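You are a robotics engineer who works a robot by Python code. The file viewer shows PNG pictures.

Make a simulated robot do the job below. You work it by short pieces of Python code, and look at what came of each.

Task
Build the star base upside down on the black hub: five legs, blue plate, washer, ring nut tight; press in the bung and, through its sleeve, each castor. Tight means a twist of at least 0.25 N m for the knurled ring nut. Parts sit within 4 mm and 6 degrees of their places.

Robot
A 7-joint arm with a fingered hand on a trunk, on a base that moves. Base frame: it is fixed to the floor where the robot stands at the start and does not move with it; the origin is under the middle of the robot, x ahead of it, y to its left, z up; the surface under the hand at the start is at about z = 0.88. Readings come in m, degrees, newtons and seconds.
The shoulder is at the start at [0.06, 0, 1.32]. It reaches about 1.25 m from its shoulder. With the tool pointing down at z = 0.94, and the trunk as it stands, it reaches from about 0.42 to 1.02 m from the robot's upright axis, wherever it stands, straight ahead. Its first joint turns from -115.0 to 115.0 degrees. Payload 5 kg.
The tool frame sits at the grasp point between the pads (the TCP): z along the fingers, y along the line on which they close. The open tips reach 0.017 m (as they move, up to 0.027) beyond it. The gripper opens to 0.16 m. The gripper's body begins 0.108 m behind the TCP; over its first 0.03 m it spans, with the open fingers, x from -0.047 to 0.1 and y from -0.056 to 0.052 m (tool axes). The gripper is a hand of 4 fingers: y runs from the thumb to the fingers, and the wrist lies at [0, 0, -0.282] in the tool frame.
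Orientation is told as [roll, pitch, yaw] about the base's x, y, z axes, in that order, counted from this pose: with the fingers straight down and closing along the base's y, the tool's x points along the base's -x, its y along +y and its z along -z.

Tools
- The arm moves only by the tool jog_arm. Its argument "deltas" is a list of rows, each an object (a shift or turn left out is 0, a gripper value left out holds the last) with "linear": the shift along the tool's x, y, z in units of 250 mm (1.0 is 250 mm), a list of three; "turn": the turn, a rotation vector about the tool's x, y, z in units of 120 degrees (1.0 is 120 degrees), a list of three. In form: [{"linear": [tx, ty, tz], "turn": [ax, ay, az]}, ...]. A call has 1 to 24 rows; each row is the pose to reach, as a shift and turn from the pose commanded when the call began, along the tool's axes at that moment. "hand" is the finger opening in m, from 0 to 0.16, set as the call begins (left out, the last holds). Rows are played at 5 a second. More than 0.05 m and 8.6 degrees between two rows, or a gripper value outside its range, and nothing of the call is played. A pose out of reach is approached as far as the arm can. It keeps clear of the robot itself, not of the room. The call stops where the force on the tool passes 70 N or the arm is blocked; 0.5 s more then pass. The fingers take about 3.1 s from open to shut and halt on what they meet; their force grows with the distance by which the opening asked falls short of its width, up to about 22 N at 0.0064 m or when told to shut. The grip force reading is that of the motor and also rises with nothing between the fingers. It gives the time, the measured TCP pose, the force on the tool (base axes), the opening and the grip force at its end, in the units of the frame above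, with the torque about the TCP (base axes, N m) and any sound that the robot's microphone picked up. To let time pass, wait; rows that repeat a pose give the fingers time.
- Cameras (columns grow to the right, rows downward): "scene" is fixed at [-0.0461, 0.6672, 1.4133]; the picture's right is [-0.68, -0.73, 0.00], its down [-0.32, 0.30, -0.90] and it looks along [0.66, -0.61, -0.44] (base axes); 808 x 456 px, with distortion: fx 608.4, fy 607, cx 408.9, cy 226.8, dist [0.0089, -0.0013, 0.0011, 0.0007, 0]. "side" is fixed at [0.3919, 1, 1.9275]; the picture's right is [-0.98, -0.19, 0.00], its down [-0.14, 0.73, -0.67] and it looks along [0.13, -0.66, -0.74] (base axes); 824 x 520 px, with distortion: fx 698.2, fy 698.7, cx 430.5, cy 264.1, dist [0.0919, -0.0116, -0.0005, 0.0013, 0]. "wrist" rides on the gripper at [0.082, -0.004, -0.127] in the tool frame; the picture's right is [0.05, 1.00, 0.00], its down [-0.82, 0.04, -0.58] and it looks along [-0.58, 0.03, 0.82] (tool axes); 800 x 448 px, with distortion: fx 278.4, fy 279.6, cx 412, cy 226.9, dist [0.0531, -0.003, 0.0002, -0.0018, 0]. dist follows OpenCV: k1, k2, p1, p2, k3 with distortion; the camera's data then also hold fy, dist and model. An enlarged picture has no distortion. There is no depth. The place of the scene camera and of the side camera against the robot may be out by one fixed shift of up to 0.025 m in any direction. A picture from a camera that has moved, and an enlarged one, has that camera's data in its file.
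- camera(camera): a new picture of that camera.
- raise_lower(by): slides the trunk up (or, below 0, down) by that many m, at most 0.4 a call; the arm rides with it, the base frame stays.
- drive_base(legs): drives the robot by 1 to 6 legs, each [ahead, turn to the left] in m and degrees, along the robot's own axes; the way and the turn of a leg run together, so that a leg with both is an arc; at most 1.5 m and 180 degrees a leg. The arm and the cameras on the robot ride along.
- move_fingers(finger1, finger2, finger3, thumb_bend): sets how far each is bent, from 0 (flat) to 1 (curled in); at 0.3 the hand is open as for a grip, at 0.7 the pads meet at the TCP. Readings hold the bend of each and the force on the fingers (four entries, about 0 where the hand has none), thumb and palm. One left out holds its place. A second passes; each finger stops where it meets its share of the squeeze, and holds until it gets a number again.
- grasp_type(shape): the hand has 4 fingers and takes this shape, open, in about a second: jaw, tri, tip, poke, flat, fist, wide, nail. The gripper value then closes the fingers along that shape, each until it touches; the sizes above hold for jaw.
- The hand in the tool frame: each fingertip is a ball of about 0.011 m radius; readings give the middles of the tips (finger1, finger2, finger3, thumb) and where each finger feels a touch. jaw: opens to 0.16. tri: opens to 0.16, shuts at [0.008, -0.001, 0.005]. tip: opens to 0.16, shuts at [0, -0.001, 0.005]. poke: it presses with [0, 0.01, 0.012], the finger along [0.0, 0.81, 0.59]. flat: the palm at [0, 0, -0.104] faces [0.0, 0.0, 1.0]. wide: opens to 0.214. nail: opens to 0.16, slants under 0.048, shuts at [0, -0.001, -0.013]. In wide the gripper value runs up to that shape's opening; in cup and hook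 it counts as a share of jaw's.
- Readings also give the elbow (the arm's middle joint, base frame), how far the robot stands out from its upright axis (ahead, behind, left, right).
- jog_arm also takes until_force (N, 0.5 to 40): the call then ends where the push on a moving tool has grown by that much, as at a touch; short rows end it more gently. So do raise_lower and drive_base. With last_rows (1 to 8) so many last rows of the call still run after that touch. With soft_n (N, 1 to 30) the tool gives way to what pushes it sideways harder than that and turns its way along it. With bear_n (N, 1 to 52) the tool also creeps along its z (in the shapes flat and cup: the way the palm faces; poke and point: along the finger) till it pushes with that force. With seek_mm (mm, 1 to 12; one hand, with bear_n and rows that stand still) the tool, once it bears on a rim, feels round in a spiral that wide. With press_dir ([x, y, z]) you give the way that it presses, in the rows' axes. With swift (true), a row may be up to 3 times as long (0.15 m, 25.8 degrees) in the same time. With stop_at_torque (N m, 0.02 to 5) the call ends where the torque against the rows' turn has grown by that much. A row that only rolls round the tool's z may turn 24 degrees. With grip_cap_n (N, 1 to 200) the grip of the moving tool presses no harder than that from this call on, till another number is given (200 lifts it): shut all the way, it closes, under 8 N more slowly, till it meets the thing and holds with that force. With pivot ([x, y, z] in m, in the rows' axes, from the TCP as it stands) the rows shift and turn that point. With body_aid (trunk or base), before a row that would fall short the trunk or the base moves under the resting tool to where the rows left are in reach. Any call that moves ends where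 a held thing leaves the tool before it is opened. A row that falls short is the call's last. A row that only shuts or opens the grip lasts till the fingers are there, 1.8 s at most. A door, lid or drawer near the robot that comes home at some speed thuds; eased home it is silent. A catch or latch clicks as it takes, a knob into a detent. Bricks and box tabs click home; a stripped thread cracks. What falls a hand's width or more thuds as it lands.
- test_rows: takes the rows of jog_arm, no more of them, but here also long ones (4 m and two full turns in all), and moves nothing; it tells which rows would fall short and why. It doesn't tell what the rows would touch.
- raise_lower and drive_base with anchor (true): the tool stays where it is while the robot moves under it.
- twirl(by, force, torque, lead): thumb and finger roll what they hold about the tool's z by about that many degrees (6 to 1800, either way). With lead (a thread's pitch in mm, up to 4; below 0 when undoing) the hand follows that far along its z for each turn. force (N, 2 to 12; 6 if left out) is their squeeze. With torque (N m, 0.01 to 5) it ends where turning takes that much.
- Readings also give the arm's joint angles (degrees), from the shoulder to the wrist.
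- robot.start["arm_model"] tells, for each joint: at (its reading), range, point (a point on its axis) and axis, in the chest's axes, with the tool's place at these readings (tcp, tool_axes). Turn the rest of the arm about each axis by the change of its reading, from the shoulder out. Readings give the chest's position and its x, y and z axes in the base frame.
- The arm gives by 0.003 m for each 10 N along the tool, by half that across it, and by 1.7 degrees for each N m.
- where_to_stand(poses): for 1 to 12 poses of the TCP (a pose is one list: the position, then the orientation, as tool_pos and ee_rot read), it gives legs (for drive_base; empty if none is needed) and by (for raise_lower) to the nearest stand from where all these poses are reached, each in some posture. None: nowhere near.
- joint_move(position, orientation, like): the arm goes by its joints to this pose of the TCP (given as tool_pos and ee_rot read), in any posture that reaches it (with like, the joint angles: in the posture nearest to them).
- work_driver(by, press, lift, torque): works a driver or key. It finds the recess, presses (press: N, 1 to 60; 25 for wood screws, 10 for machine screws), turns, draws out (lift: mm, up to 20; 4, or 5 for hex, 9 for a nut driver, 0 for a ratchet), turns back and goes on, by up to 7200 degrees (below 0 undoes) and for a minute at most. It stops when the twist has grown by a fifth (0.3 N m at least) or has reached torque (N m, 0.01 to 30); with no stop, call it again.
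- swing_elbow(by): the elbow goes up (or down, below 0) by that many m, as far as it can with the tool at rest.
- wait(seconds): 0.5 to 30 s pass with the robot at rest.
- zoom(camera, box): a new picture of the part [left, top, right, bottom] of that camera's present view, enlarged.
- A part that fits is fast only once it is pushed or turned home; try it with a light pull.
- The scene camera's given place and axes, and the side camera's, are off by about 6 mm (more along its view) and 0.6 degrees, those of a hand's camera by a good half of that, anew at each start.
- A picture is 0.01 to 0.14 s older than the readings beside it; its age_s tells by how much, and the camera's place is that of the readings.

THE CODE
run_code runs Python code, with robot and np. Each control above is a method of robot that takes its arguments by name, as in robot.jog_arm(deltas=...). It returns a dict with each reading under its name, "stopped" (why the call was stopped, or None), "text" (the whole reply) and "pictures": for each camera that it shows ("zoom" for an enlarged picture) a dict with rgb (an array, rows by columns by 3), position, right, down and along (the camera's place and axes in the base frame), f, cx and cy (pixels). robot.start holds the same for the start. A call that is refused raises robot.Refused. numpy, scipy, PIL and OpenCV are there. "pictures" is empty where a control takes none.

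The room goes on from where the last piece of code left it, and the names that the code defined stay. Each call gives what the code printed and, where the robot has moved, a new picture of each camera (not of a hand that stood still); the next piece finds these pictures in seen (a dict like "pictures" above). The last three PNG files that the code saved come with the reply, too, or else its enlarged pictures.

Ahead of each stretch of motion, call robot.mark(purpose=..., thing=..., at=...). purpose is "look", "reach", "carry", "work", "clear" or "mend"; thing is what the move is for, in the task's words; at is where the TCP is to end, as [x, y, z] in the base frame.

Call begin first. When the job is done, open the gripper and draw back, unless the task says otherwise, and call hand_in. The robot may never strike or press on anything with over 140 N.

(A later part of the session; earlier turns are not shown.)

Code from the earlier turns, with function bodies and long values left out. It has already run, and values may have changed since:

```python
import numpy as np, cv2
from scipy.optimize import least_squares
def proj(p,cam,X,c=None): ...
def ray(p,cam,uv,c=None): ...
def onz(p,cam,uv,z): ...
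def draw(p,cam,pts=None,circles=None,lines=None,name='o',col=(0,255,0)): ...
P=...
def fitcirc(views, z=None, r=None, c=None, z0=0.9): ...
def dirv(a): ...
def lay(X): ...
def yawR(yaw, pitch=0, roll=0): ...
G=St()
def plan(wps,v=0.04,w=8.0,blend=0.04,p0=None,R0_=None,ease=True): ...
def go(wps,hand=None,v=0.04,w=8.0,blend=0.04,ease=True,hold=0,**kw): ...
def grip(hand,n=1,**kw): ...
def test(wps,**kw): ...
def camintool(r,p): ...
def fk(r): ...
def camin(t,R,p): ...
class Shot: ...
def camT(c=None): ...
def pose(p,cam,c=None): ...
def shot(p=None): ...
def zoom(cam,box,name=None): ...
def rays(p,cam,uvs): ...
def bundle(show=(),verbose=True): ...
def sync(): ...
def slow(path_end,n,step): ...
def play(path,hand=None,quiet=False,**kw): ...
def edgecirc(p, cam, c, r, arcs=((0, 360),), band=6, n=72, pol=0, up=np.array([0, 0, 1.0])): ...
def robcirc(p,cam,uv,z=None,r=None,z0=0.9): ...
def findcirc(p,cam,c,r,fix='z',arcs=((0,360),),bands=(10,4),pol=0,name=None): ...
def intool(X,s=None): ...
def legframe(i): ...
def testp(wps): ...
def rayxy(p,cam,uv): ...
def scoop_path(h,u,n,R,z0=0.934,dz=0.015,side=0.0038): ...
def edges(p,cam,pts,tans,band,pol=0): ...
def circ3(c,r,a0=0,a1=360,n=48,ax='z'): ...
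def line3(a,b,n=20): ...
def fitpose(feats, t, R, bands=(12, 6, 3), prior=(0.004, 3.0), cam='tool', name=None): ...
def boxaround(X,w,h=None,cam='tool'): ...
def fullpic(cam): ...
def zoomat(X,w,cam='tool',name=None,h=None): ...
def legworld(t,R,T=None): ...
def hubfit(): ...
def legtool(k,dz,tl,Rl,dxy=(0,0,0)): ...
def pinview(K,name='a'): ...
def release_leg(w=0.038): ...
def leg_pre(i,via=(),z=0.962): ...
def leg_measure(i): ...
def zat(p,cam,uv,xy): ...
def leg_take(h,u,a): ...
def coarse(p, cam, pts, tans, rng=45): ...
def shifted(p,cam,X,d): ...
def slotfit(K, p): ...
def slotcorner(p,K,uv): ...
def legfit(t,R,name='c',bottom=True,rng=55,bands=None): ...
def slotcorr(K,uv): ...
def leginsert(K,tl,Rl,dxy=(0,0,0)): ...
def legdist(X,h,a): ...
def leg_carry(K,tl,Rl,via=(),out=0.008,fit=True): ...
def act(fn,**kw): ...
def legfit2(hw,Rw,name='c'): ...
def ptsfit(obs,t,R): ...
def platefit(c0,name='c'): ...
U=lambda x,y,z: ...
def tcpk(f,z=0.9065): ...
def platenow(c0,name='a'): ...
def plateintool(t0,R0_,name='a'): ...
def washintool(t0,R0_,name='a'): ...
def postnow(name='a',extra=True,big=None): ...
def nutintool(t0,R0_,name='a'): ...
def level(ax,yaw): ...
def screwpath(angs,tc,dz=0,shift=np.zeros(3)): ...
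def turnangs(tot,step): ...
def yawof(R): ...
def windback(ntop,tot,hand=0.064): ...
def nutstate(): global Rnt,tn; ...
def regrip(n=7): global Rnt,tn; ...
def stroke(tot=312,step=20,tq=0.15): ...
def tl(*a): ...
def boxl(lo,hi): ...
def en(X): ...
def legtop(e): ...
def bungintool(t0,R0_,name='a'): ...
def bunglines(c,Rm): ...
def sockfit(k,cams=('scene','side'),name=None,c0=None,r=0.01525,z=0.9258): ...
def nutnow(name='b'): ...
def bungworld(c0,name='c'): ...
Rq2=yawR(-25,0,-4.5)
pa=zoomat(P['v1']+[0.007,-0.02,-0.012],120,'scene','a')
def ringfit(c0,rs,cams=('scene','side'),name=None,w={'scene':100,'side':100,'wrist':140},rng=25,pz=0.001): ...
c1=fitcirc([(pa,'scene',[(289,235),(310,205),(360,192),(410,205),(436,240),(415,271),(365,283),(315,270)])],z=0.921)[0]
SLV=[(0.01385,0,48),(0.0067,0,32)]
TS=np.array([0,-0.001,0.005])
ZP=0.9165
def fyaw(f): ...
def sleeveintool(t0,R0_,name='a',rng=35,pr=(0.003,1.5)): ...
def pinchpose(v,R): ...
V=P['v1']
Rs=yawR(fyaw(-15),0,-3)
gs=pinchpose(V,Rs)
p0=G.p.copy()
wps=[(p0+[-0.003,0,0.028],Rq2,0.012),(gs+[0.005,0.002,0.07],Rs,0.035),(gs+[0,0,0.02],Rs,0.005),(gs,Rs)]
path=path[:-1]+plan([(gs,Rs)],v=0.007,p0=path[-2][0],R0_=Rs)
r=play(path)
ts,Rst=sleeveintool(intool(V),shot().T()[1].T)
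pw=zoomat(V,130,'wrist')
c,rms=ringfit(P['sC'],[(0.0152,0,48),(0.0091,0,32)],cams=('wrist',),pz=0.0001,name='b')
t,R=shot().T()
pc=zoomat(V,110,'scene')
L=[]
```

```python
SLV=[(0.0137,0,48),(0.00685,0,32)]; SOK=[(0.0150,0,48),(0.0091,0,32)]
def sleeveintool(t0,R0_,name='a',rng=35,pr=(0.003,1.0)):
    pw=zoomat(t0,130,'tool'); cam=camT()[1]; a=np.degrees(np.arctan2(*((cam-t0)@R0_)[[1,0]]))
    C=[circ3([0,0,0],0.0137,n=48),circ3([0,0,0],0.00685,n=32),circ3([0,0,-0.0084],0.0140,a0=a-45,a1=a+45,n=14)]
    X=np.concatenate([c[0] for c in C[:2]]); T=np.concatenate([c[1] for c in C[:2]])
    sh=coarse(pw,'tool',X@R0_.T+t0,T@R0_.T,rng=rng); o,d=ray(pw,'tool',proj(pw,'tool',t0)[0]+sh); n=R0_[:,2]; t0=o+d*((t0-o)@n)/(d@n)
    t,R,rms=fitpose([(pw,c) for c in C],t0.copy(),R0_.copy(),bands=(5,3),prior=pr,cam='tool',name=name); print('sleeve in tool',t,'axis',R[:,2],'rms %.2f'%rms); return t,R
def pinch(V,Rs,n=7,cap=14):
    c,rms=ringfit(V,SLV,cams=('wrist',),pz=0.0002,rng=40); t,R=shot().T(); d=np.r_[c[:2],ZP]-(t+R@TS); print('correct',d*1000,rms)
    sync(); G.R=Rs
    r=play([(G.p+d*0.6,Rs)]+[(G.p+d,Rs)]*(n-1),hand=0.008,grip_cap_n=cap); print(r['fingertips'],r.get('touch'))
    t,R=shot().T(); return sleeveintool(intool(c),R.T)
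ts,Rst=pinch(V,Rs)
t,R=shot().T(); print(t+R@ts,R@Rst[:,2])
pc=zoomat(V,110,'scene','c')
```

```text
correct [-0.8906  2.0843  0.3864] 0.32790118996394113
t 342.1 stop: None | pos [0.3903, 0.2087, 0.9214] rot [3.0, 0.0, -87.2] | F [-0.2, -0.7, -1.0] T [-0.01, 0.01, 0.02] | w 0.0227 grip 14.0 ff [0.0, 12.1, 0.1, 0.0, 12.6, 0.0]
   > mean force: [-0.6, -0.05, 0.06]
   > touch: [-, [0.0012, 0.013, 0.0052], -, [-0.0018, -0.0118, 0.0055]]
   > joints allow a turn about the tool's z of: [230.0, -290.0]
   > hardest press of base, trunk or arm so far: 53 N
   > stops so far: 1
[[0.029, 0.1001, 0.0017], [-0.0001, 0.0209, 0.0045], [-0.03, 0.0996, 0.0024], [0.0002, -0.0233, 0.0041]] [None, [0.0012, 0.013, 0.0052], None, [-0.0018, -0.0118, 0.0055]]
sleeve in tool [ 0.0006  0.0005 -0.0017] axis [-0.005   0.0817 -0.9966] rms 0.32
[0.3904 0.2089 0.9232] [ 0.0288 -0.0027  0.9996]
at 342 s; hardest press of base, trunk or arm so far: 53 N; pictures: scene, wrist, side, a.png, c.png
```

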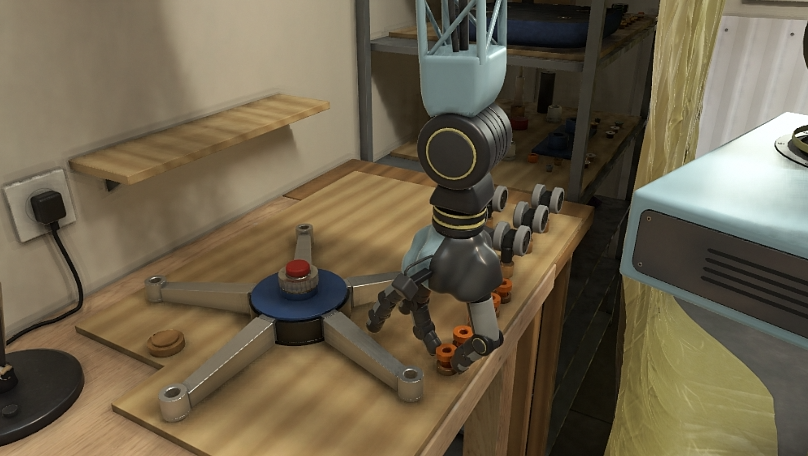

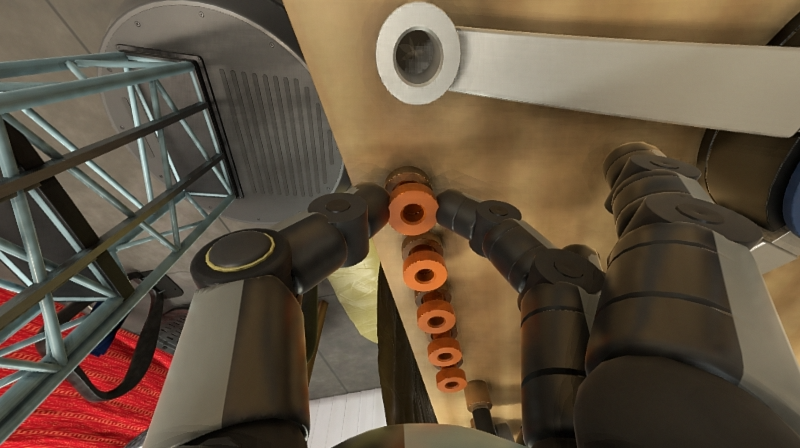

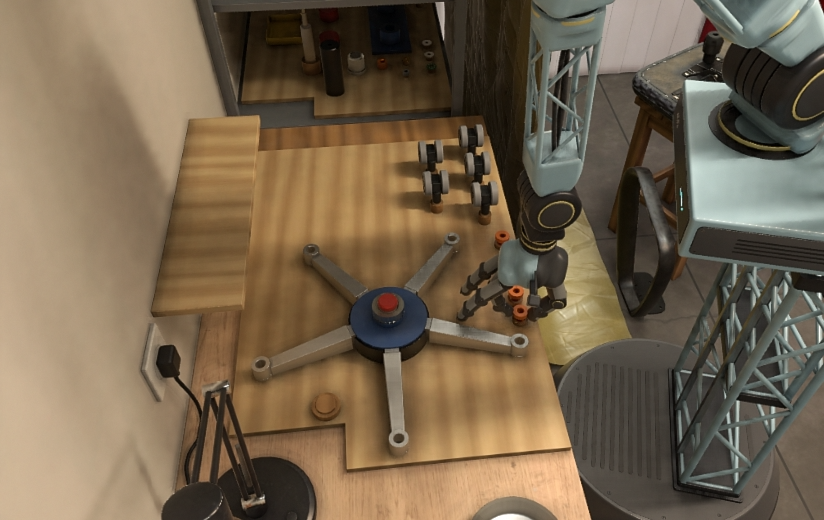

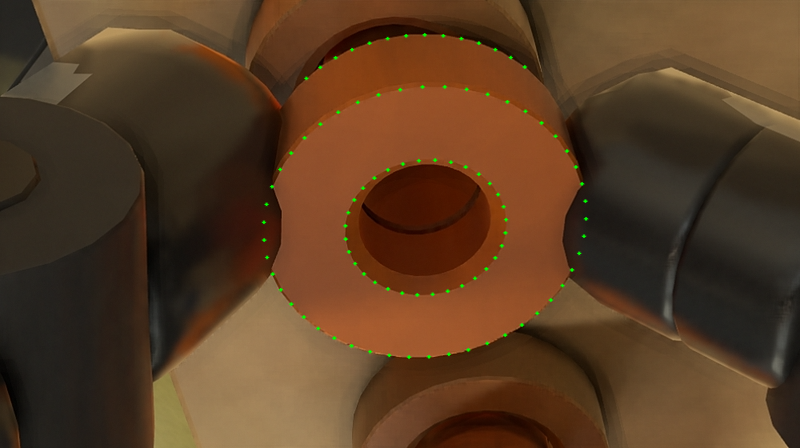

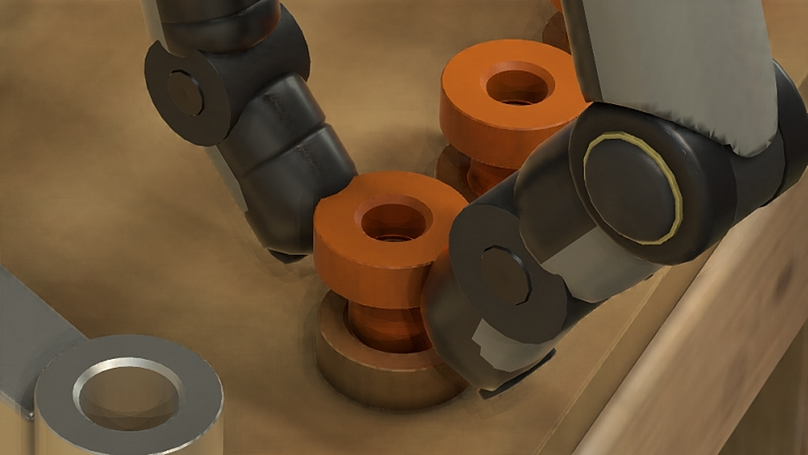

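```python
LS=0.029
def hoverpose(S,R,gap=0.005): return S+[0,0,gap]-R@(ts-Rst[:,2]*LS)
def sockcheck(k,name='b'):
    global ts,Rst
    ts,Rst=sleeveintool(ts,Rst); t,R=shot().T(); bot=t+R@(ts-Rst[:,2]*LS)
    c,rms=ringfit(P['s'+k],SOK,cams=('wrist',),pz=0.0003,name=name,rng=30)
    print('socket seen',c,'rms %.2f'%rms,'bottom',bot,'axis',R@Rst[:,2],'offset mm',np.round((c-bot)*1000,1))
    pc=zoomat(P['s'+k]+[0,0,0.012],100,'scene'); cw=t+R@ts+(P['s'+k]-c)
    draw(pc,'scene',lines=[circ3([0,0,z],r_,n=60)[0]@(R@Rst).T+cw for z,r_ in ((0,0.0137),(-LS,0.007))],circles=[(P['s'+k],0.0091)],name='c'); return c-bot
S=P['sC']; Rc=level(Rst[:,2],fyaw(35)); end=hoverpose(S,Rc)
robot.mark(purpose='carry',thing='sleeve',at=(end-[0,0,0.025]).tolist())
sync(); G.R=Rs; p0=G.p.copy()
wps=[(p0+[0,0,0.014],Rs,0.006),(np.r_[p0[:2],end[2]+0.008],level(Rst[:,2],fyaw(-5)),0.02),(end+[0,0,0.008],Rc,0.008),(end,Rc)]
r=go(wps,v=0.016,w=8.4); print(r['fingertips'],r.get('touch'))
d=sockcheck('C')
```

```text
t 344.8 stop: None | pos [0.383, 0.2756, 0.9598] rot [4.7, -0.3, -37.7] | F [-0.6, -1.0, -0.3] T [0.02, -0.01, -0.01] | w 0.0227 grip 13.8 ff [0.1, 12.3, 0.0, 0.0, 12.4, 0.1]
   > touch: [-, [0.0014, 0.014, 0.0055], -, [-0.0002, -0.0131, 0.0047]]
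   > joints allow a turn about the tool's z of: [270.0, -250.0]
   > hardest press of base, trunk or arm so far: 53 N
   > stops so far: 1
[[0.0306, 0.096, 0.0053], [0.0, 0.0212, 0.0065], [-0.0299, 0.0971, 0.0029], [-0.0005, -0.0217, 0.0038]] [None, [0.0014, 0.014, 0.0055], None, [-0.0002, -0.0131, 0.0047]]
sleeve in tool [ 0.0006  0.0006 -0.0015] axis [ 0.0007  0.0722 -0.9974] rms 0.35
socket seen [0.383  0.278  0.9294] rms 0.67 bottom [0.3839 0.2763 0.9324] axis [-0.0112 -0.0036  0.9999] offset mm [-1.   1.7 -2.9]
at 345 s; hardest press of base, trunk or arm so far: 53 N; pictures: scene, wrist, side, a.png, b.png, c.png
```

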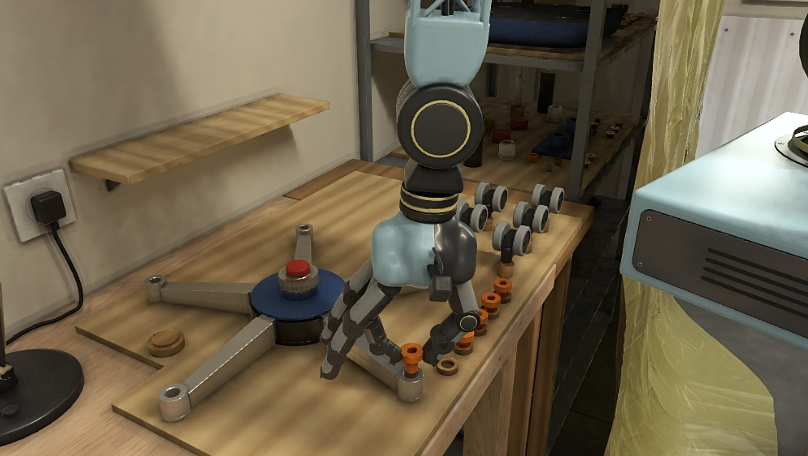

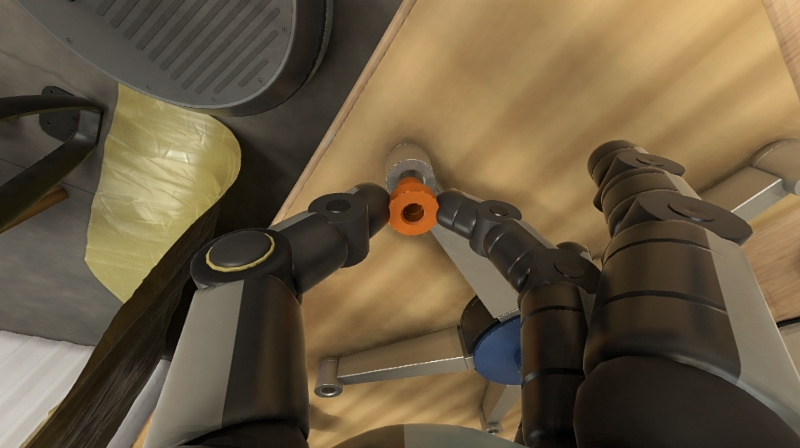

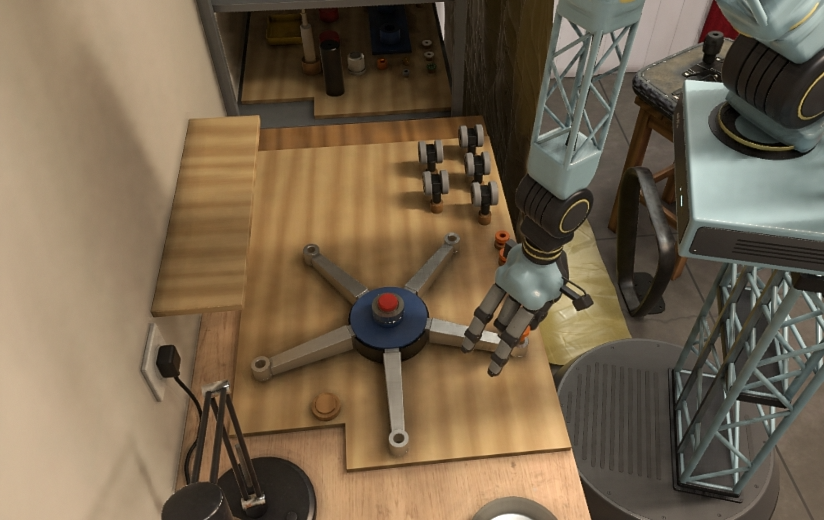

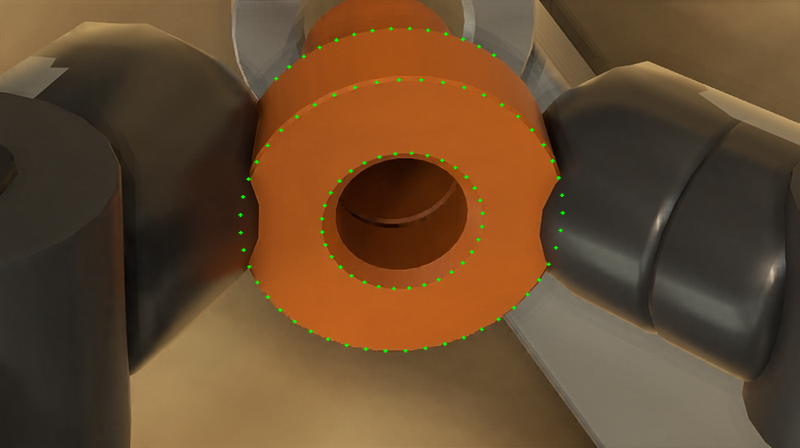

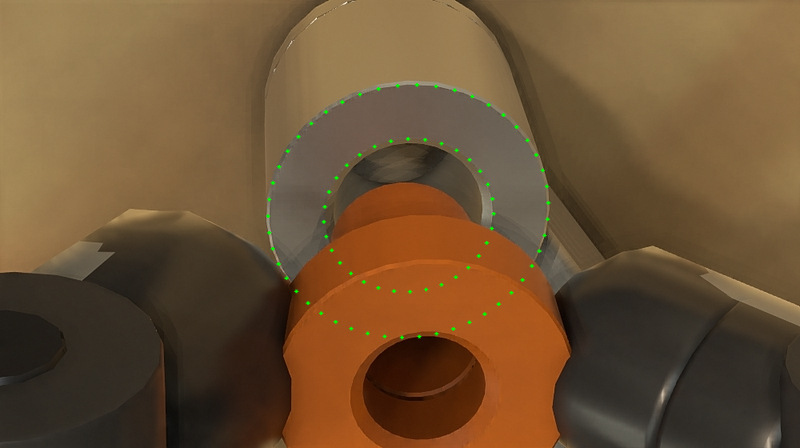

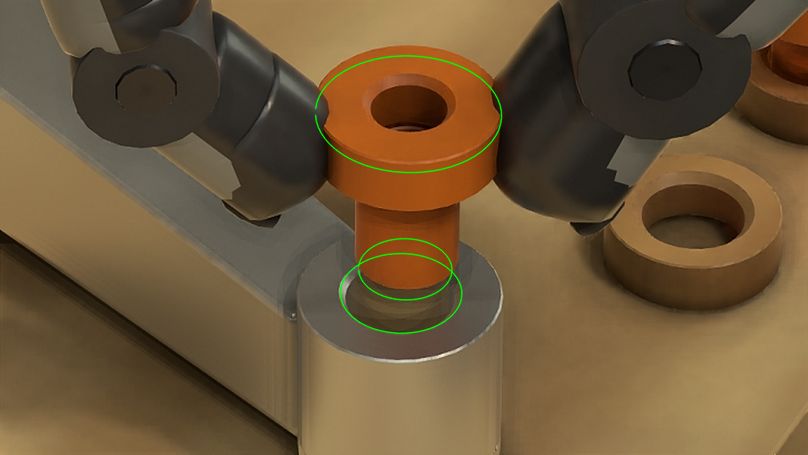

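```python
def fitxy(p,cam,c0,C,hide=None,bands=(6,3),rng=30,name=None):
    X=np.concatenate([c[0] for c in C]); T=np.concatenate([c[1] for c in C]); c=np.array(c0,float)
    if hide is not None:
        k=~hide(proj(p,cam,X+c)); X,T=X[k],T[k]
    if rng: c=onz(p,cam,proj(p,cam,c)[0]+coarse(p,cam,X+c,T,rng=rng),c[2])
    for b in bands:
        q,nn,ok=edges(p,cam,X+c,T,b)
        s=least_squares(lambda v:((proj(p,cam,X[ok]+c+np.r_[v,0])-q[ok])*nn[ok]).sum(1),[0,0],loss='cauchy',f_scale=max(1,b/4),x_scale=1e-3); c=c+np.r_[s.x,0]
    if name: draw(p,cam,pts=X+c,name=name)
    return c,float(np.median(np.abs(s.fun)))
def hidehull(p,cam,W,m=12):
    h=cv2.convexHull(proj(p,cam,W).astype(np.float32))
    return lambda uv:np.array([cv2.pointPolygonTest(h,(float(a),float(b)),True)>-m for a,b in uv])
def sockcheck(k,name='b'):
    global ts,Rst
    ts,Rst=sleeveintool(ts,Rst); t,R=shot().T(); bot=t+R@(ts-Rst[:,2]*LS); S=np.r_[P['s'+k][:2],0.9260]
    W=lambda r_,zs:np.concatenate([(circ3([0,0,z],r_,n=24)[0]@Rst.T+ts)@R.T+t for z in zs])
    p=zoomat(S,130,'wrist'); h1=hidehull(p,'wrist',W(0.014,(0,-0.0084))); h2=hidehull(p,'wrist',W(0.0078,(-0.008,-LS)))
    c,rms=fitxy(p,'wrist',S,[circ3([0,0,0],0.0150,n=72),circ3([0,0,0],0.0091,n=48)],hide=lambda uv:h1(uv)|h2(uv),name=name,rng=22)
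    print('socket seen',c,'rms %.2f'%rms,'bottom',bot,'axis',R@Rst[:,2],'offset mm',np.round((c-bot)*1000,1))
    pc=zoomat(S+[0,0,0.012],100,'scene'); cw=t+R@ts+(S-c)
    draw(pc,'scene',lines=[circ3([0,0,z],r_,n=60)[0]@(R@Rst).T+cw for z,r_ in ((0,0.0137),(-LS,0.007))],circles=[(S,0.0091)],name='c'); return c-bot
d=sockcheck('C')
```

```text
sleeve in tool [ 0.0005  0.0006 -0.0015] axis [-0.0047  0.075  -0.9972] rms 0.32
socket seen [0.3843 0.2774 0.926 ] rms 0.52 bottom [0.3838 0.2763 0.9324] axis [-0.0052 -0.0047  1.    ] offset mm [ 0.5  1.1 -6.4]
at 345 s; hardest press of base, trunk or arm so far: 53 N; pictures: a.png, b.png, c.png
```

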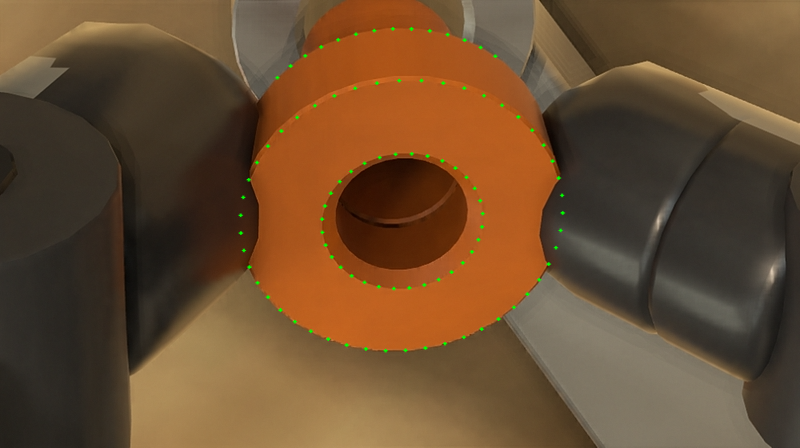

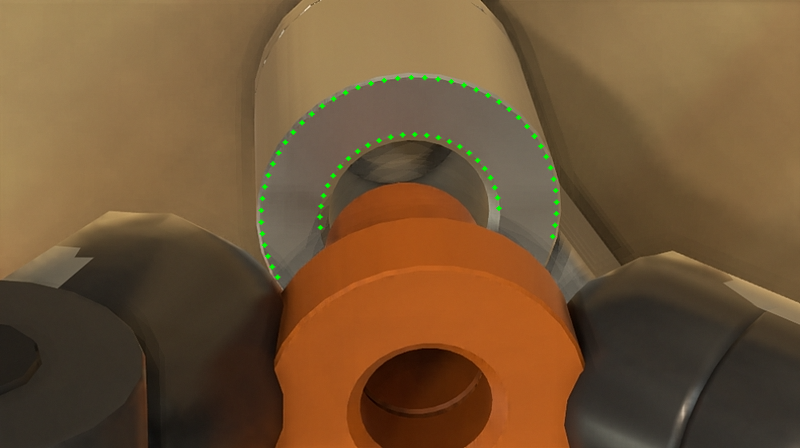

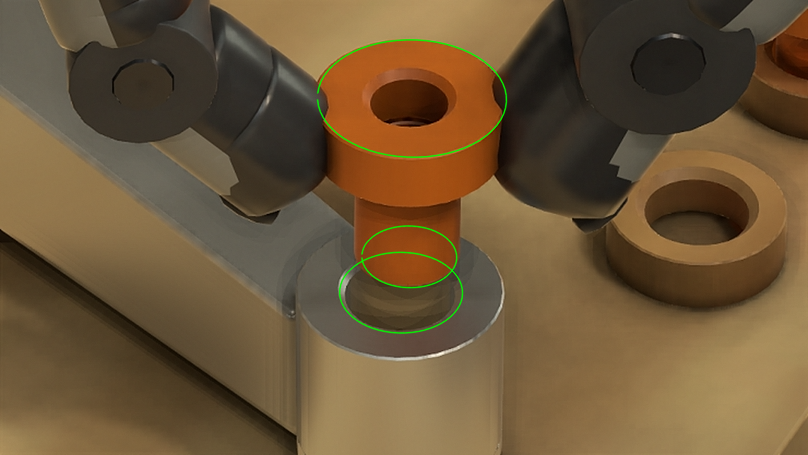

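```python
def insert(d,R,depth,uf=8,extra=0.005):
    sync(); G.R=R; gap=-d[2]; zs=[]; z=0
    while z<gap+depth+extra-1e-6:
        z+=0.002 if (z<gap+0.003 or z>gap+depth-0.004) else 0.004; zs.append(min(z,gap+depth+extra))
    dd=np.r_[d[:2],0]
    return play([(G.p+dd*min(1,(i+1)/2)-[0,0,z],R) for i,z in enumerate(zs)],until_force=uf)
r=insert(d*[0.85,0.85,1],Rc,0.0205); print(r['fingertips'],r.get('touch'))
ts,Rst=sleeveintool(ts,Rst); t,R=shot().T(); print('top',t+R@ts,R@Rst[:,2])
pc=zoomat(S+[0,0,0.004],100,'scene','c')
```

```text
t 347.4 stop: stopped in row 11: the force on the tool changed by as much as was asked; the commanded pose now lies on the row's line, as far along as the tool got | pos [0.3845, 0.275, 0.9358] rot [4.7, -0.4, -37.1] | F [-0.8, -0.6, 4.6] T [-0.02, -0.01, 0.04] | w 0.0227 grip 14.4 ff [0.0, 12.0, 0.0, 0.0, 13.0, 0.0]
   > touch: [-, [0.0003, 0.0141, 0.006], -, [0.0001, -0.0128, 0.0057]]
   > joints allow a turn about the tool's z of: [270.0, -250.0]
   > hardest press of base, trunk or arm so far: 53 N
   > stops so far: 1
   > stopped in row 11: the force on the tool changed by as much as was asked; the commanded pose now lies on the row's line, as far along as the tool got
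[[0.0306, 0.096, 0.0053], [0.0002, 0.0206, 0.0047], [-0.0299, 0.0971, 0.0029], [-0.0001, -0.0223, 0.0029]] [None, [0.0003, 0.0141, 0.006], None, [0.0001, -0.0128, 0.0057]]
sleeve in tool [ 0.0005  0.0006 -0.002 ] axis [-0.0547  0.0739 -0.9958] rms 0.33
top [0.3847 0.2758 0.9384] [ 0.0334 -0.0353  0.9988]
at 347 s; hardest press of base, trunk or arm so far: 53 N; pictures: scene, wrist, side, a.png, c.png
```

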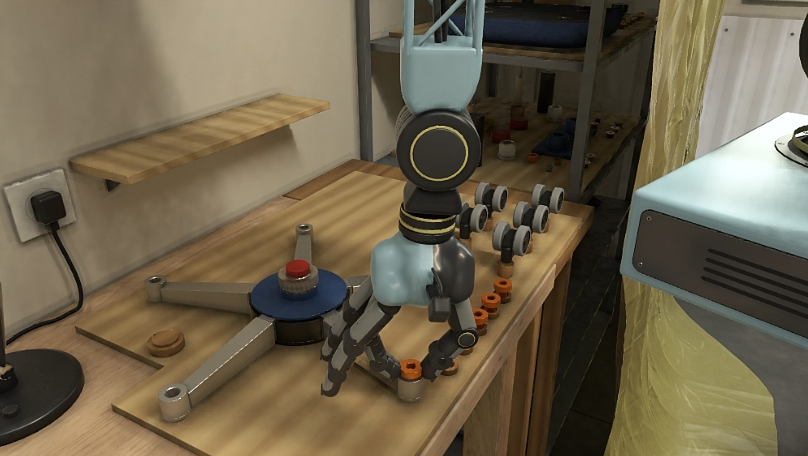

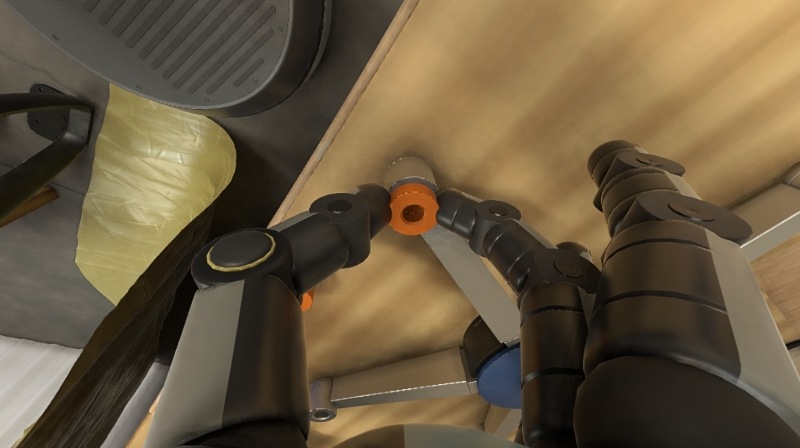

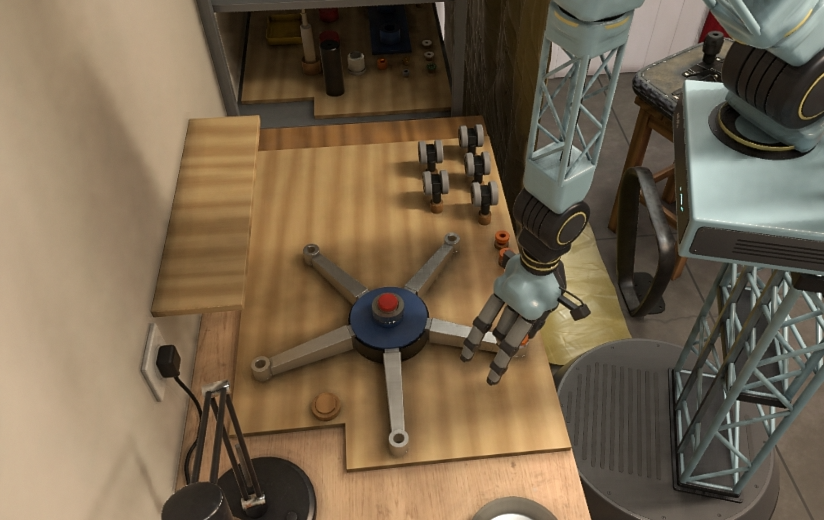

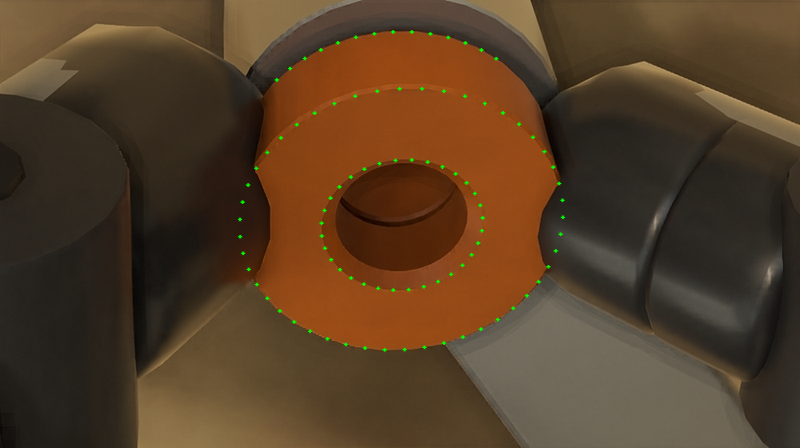

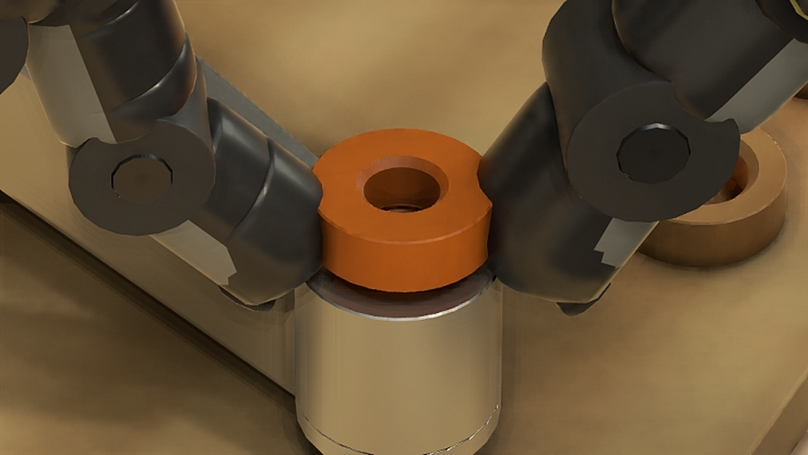

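```python
robot.mark(purpose='clear',thing='sleeve',at=(G.p+[0,0,0.004]).tolist())
sync(); G.R=Rc; p0=G.p.copy()
r=play([(p0,Rc),(p0+[0,0,0.001],Rc),(p0+[0,0,0.003],Rc)],hand=0.038)
def sleeveworld(k,cams=('wrist','scene'),name='a',z=0.9346):
    S=P['s'+k]; c0=np.r_[S[:2],z]; out=[]
    for cam in cams:
        p=zoomat(c0,130 if cam=='wrist' else 90,cam)
        ct,_=fitxy(p,cam,c0,[circ3([0,0,0],0.0137,n=60),circ3([0,0,0],0.00685,n=32)],rng=50)
        o=pose(p,cam)[1]; a=np.degrees(np.arctan2(*(o-S)[[1,0]]))
        cs,_=fitxy(p,cam,np.r_[S[:2],0.9260],[circ3([0,0,0],0.0150,a0=a-50,a1=a+50,n=30)],rng=0,bands=(10,5,3))
        top=zat(p,cam,proj(p,cam,ct)[0],S if cam!='wrist' else cs); print(cam,'sleeve top',top)
        draw(p,cam,circles=[(ct,0.0137),(cs,0.015)],name=name if cam==cams[0] else 'c')
sleeveworld('C')
```

```text
t 349.5 stop: None | pos [0.3853, 0.2765, 0.9379] rot [4.7, -0.3, -37.1] | F [-1.3, -0.3, 0.2] T [0.04, -0.03, 0.03] | w 0.0403 grip 0.2 ff [0.0, 0.0, 0.0, 0.0, 0.0, 0.0]
   > joints allow a turn about the tool's z of: [270.0, -250.0]
   > hardest press of base, trunk or arm so far: 53 N
   > stops so far: 1
wrist sleeve top [0.3846 0.2767 0.9358]
scene sleeve top [0.3846 0.2764 0.9356]
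at 350 s; hardest press of base, trunk or arm so far: 53 N; pictures: scene, wrist, side, a.png, c.png
```

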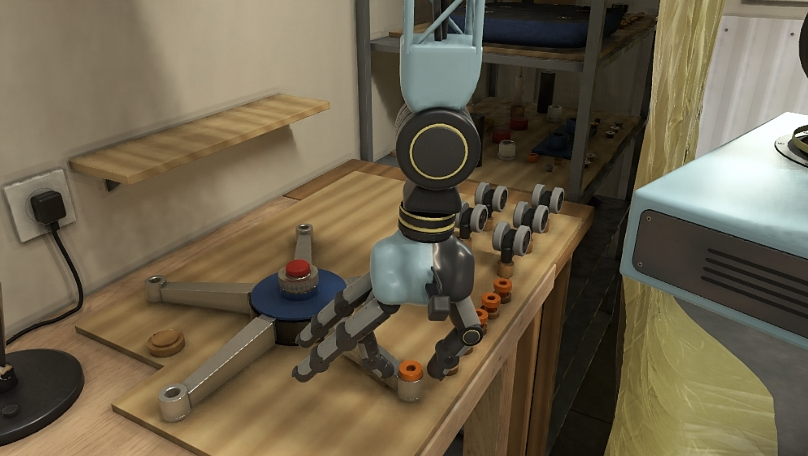

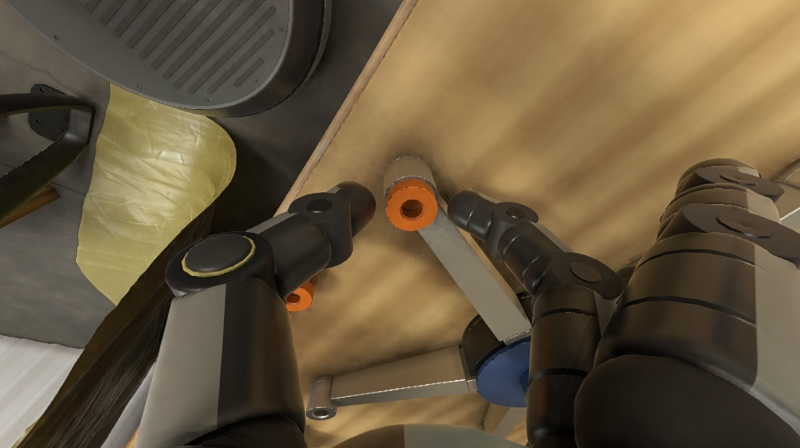

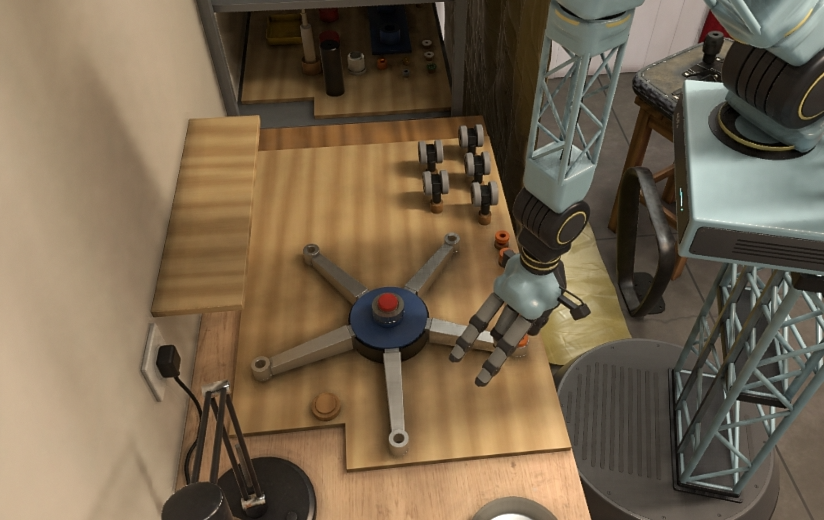

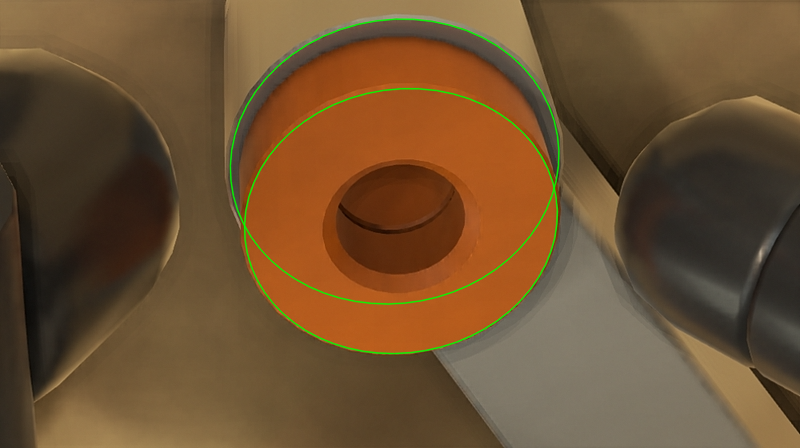

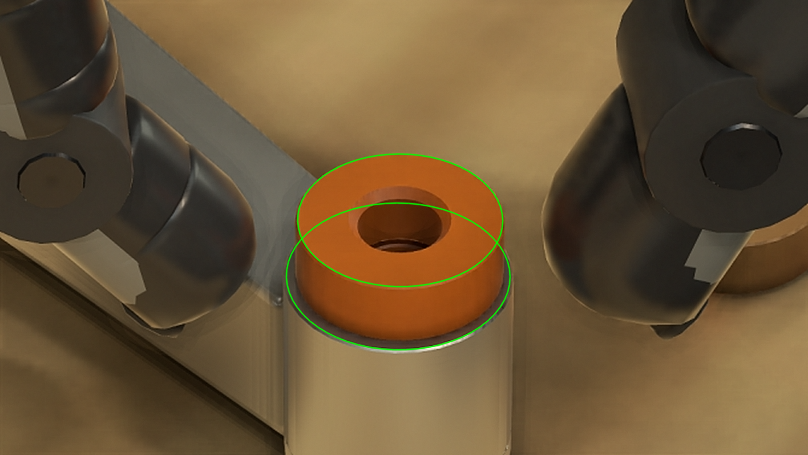

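```python
robot.mark(purpose='work',thing='sleeve',at=[0.3846,0.2766,0.952])
sync(); G.R=Rc; p0=G.p.copy(); Rq=yawR(fyaw(35),0,0)
top=np.array([0.3846,0.2766,0.9585])+0.002*dirv(52.4)
path=plan([(p0+[0,0,0.012],Rc,0.004),(top,Rq)],v=0.008)
r=play(path)
r=play([(top,Rq)]+[(top-[0,0,0.0005*i],Rq) for i in range(1,4)],hand=0.002)
r=play([(G.p+[0,0,-0.0015*(i+1)],Rq) for i in range(16)],until_force=22); print(r['fingertips'],r.get('touch'))
pc=zoomat(np.r_[S[:2],0.9346],90,'scene'); draw(pc,'scene',circles=[(np.array([0.3846,0.2764,0.9356]),0.0137)],name='c');
```

```text
t 350.9 stop: None | pos [0.3865, 0.2796, 0.9592] rot [0.2, 0.1, -37.2] | F [0.3, 0.2, -0.2] T [0.02, 0.02, -0.03] | w 0.0401 grip 0.1 ff [0.0, 0.0, 0.1, 0.1, 0.0, 0.0]
   > joints allow a turn about the tool's z of: [260.0, -230.0]
   > hardest press of base, trunk or arm so far: 53 N
   > stops so far: 1
t 353.6 stop: None | pos [0.3854, 0.2783, 0.9575] rot [0.2, 0.1, -37.2] | F [0.3, 1.2, 0.8] T [-0.01, -0.01, 0.01] | w 0.0 grip 13.8 ff [0.1, 0.0, 0.0, 0.0, 0.0, 0.0]
   > joints allow a turn about the tool's z of: [260.0, -230.0]
   > hardest press of base, trunk or arm so far: 53 N
   > stops so far: 1
t 355.8 stop: stopped in row 8: the force on the tool changed by as much as was asked; the commanded pose now lies on the row's line, as far along as the tool got | pos [0.3858, 0.2792, 0.9536] rot [0.1, 0.1, -37.2] | F [-0.2, 0.2, 3.5] T [-0.07, 0.04, 0.03] | w 0.0 grip 13.7 ff [0.0, 0.0, 0.0, 0.0, 0.1, 0.1]
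   > joints allow a turn about the tool's z of: [260.0, -230.0]
   > hardest press of base, trunk or arm so far: 53 N
   > stops so far: 1
   > stopped in row 8: the force on the tool changed by as much as was asked; the commanded pose now lies on the row's line, as far along as the tool got
[[0.0297, 0.0957, 0.0041], [0.0007, 0.0065, 0.0055], [-0.0308, 0.0943, 0.005], [-0.0001, -0.0098, 0.0038]] None
at 356 s; hardest press of base, trunk or arm so far: 53 N; pictures: scene, wrist, side, c.png
```

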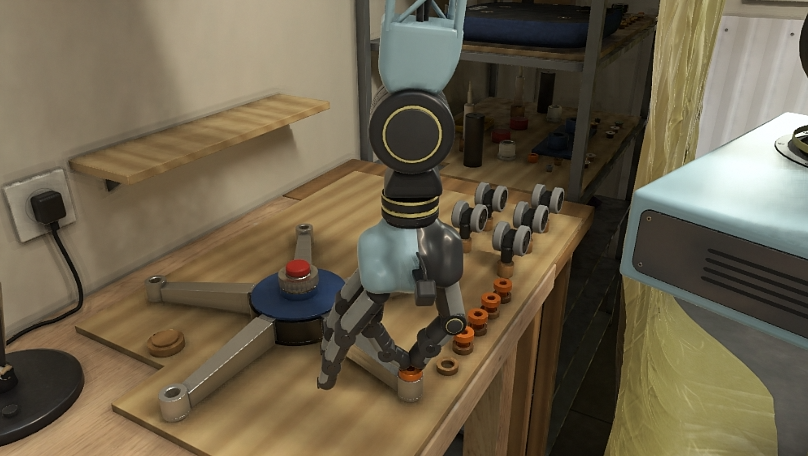

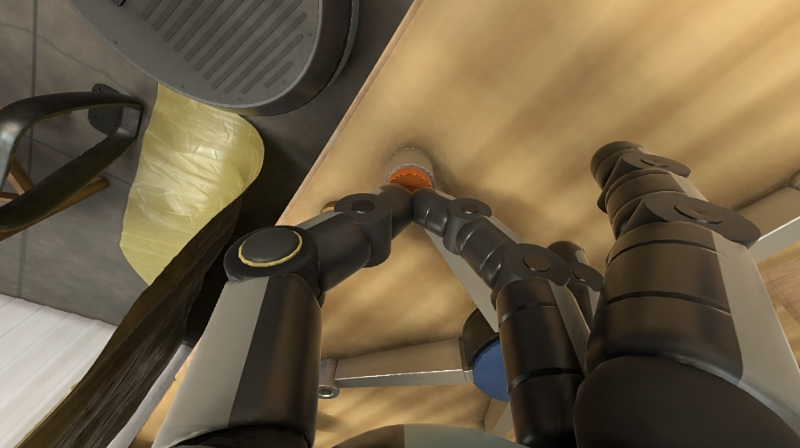

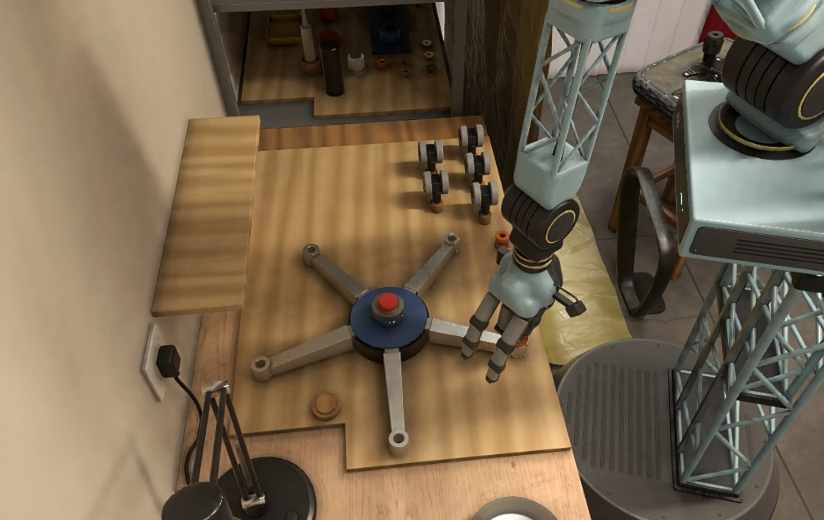

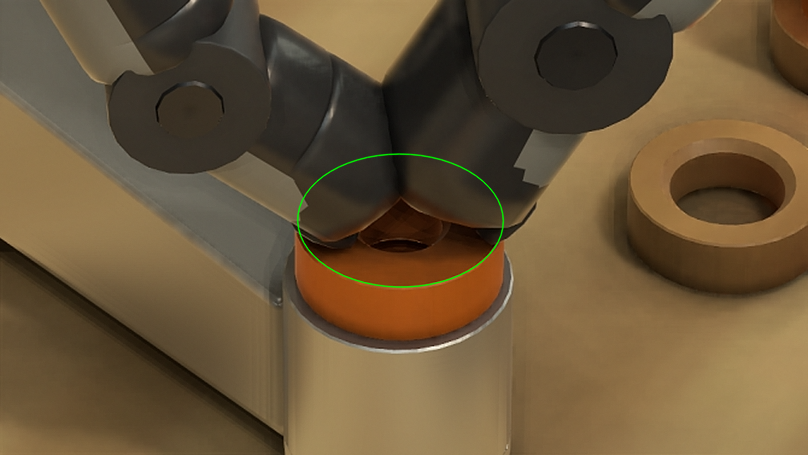

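```python
ZT=0.9355
V=P['v2']; Rs=yawR(fyaw(0),-36,-3); gs=pinchpose(V,Rs); print(gs)
sync(); G.R=Rq; p0=G.p.copy()
wps=[(p0+[0,-0.003,0.018],Rq,0.01),(gs+[0,0.01,0.055],Rs,0.025),(gs+[0,0,0.02],Rs,0.005),(gs,Rs)]
testp(wps)
RA=yawR(17.4,-36,-3); testp([(gs,Rs),(U(0.62,0.11,1.025),yawR(-25,-36,-3)),(P['sA']+[0,0,0.035],RA),(P['sA']+[0,0,0.008],RA)])
```

```text
[0.4034 0.1639 0.9206]
every row is in reach
fingertips at the last pose, as now bent (base frame): [[0.488, 0.218, 0.903], [0.412, 0.164, 0.915], [0.501, 0.17, 0.937], [0.396, 0.159, 0.916]]
every row is in reach
fingertips at the last pose, as now bent (base frame): [[0.752, 0.496, 0.918], [0.806, 0.42, 0.93], [0.799, 0.509, 0.953], [0.81, 0.404, 0.931]]
at 356 s; hardest press of base, trunk or arm so far: 53 N; pictures: scene, wrist, side
```

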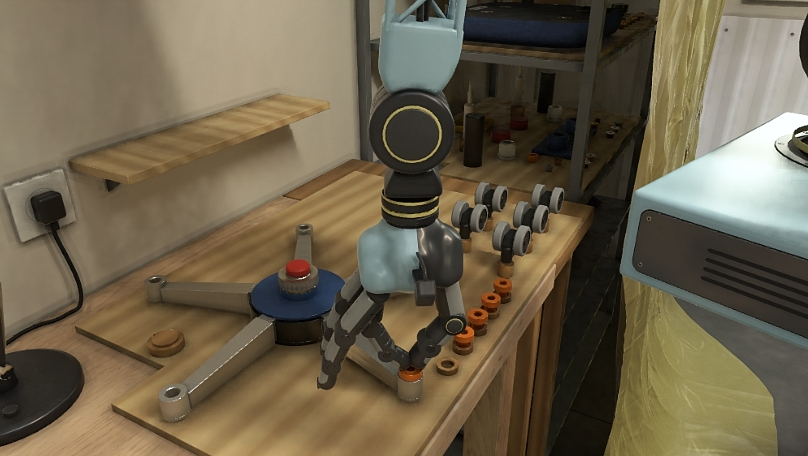

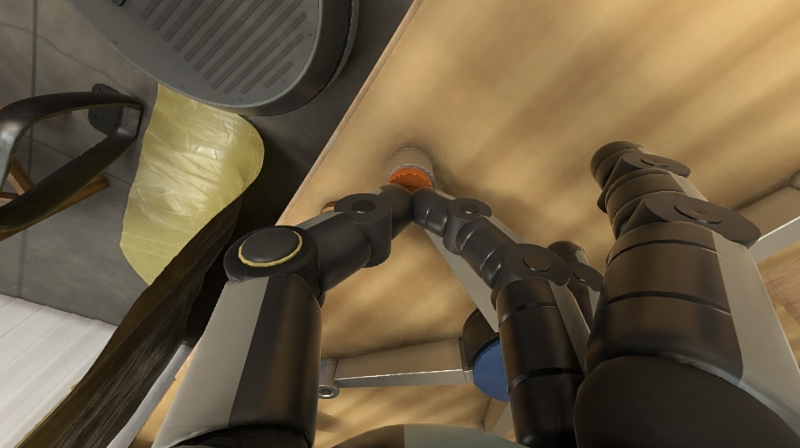

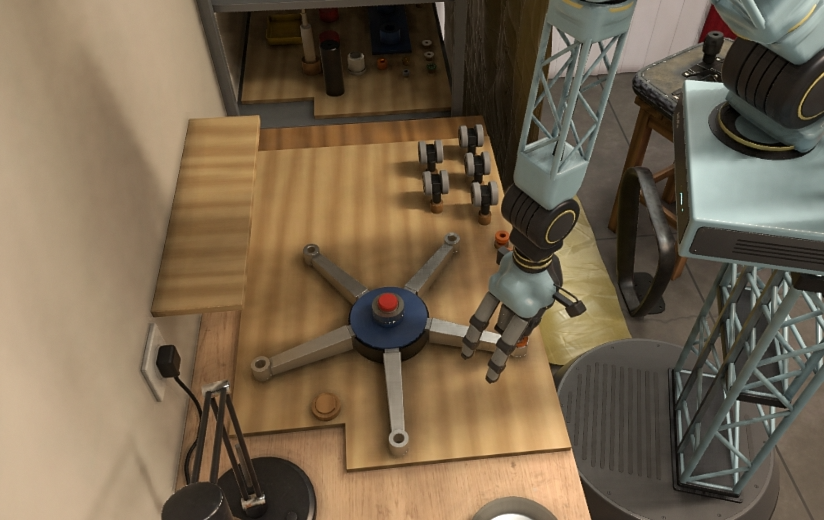

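```python
Rs=yawR(fyaw(0),-36,-4.5); gs=pinchpose(V,Rs)
robot.mark(purpose='reach',thing='sleeve',at=gs.tolist())
def approach(wps,end,R,hand=None,v=0.03,vs=0.007,**kw):
    path=plan(wps+[(end+[0,0,0.02],R,0.005)],v=v,w=8.4); path=path[:-1]+plan([(end,R)],v=vs,p0=path[-2][0],R0_=R)
    return play(path,hand,**kw)
r=approach([(p0+[0,-0.003,0.02],Rq,0.01),(gs+[0,0.008,0.055],Rs,0.025)],gs,Rs,hand=0.040); print(r['fingertips'],r['joint angles'],r['elbow'])
ts,Rst=sleeveintool(intool(V),shot().T()[1].T,rng=45)
t,R=shot().T(); print('sleeve',t+R@ts,R@Rst[:,2],'pinch point',t+R@TS,'true',V)
def tipsdraw(cam,X,name,w=110):
    t,R=shot().T(); pc=zoomat(X,w,cam); L=[]
    for i,rr in ((1,0.0100),(3,0.0107)):
        x=t+R@np.array(G.r['fingertips'][i]); d=x-pose(pc,cam)[1]; d/=np.linalg.norm(d); a=np.cross(d,[0,0,1]); a/=np.linalg.norm(a); b=np.cross(d,a)
        L.append([x+rr*(a*np.cos(q)+b*np.sin(q)) for q in np.linspace(0,2*np.pi,50)])
    draw(pc,cam,lines=L,name=name)
tipsdraw('scene',V,'b'); tipsdraw('side',V,'c')
```

```text
t 359.4 stop: None | pos [0.4054, 0.1653, 0.9191] rot [4.5, -35.9, -72.4] | F [-0.6, -0.2, -0.2] T [0.03, -0.01, 0.02] | w 0.0395 grip 0.1 ff [0.0, 0.0, 0.1, 0.1, 0.0, 0.1]
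   > joints allow a turn about the tool's z of: [170.0, -280.0]
   > hardest press of base, trunk or arm so far: 53 N
   > stops so far: 1
[[0.031, 0.125, -0.0144], [-0.0002, 0.03, 0.0071], [-0.0303, 0.1249, -0.015], [-0.0004, -0.0336, 0.0035]] [-82.3, 58.5, -34.7, 134.6, -5.0, 12.9, 43.0] [0.1445, 0.4372, 1.5516]
sleeve in tool [-0.0009 -0.0026 -0.0019] axis [-0.5916  0.0568 -0.8042] rms 0.54
sleeve [0.402  0.1642 0.9218] [-0.0045 -0.009   0.9999] pinch point [0.4051 0.1617 0.9158] true [0.4036 0.1608 0.9212]
at 359 s; hardest press of base, trunk or arm so far: 53 N; pictures: scene, wrist, side, a.png, b.png, c.png
```

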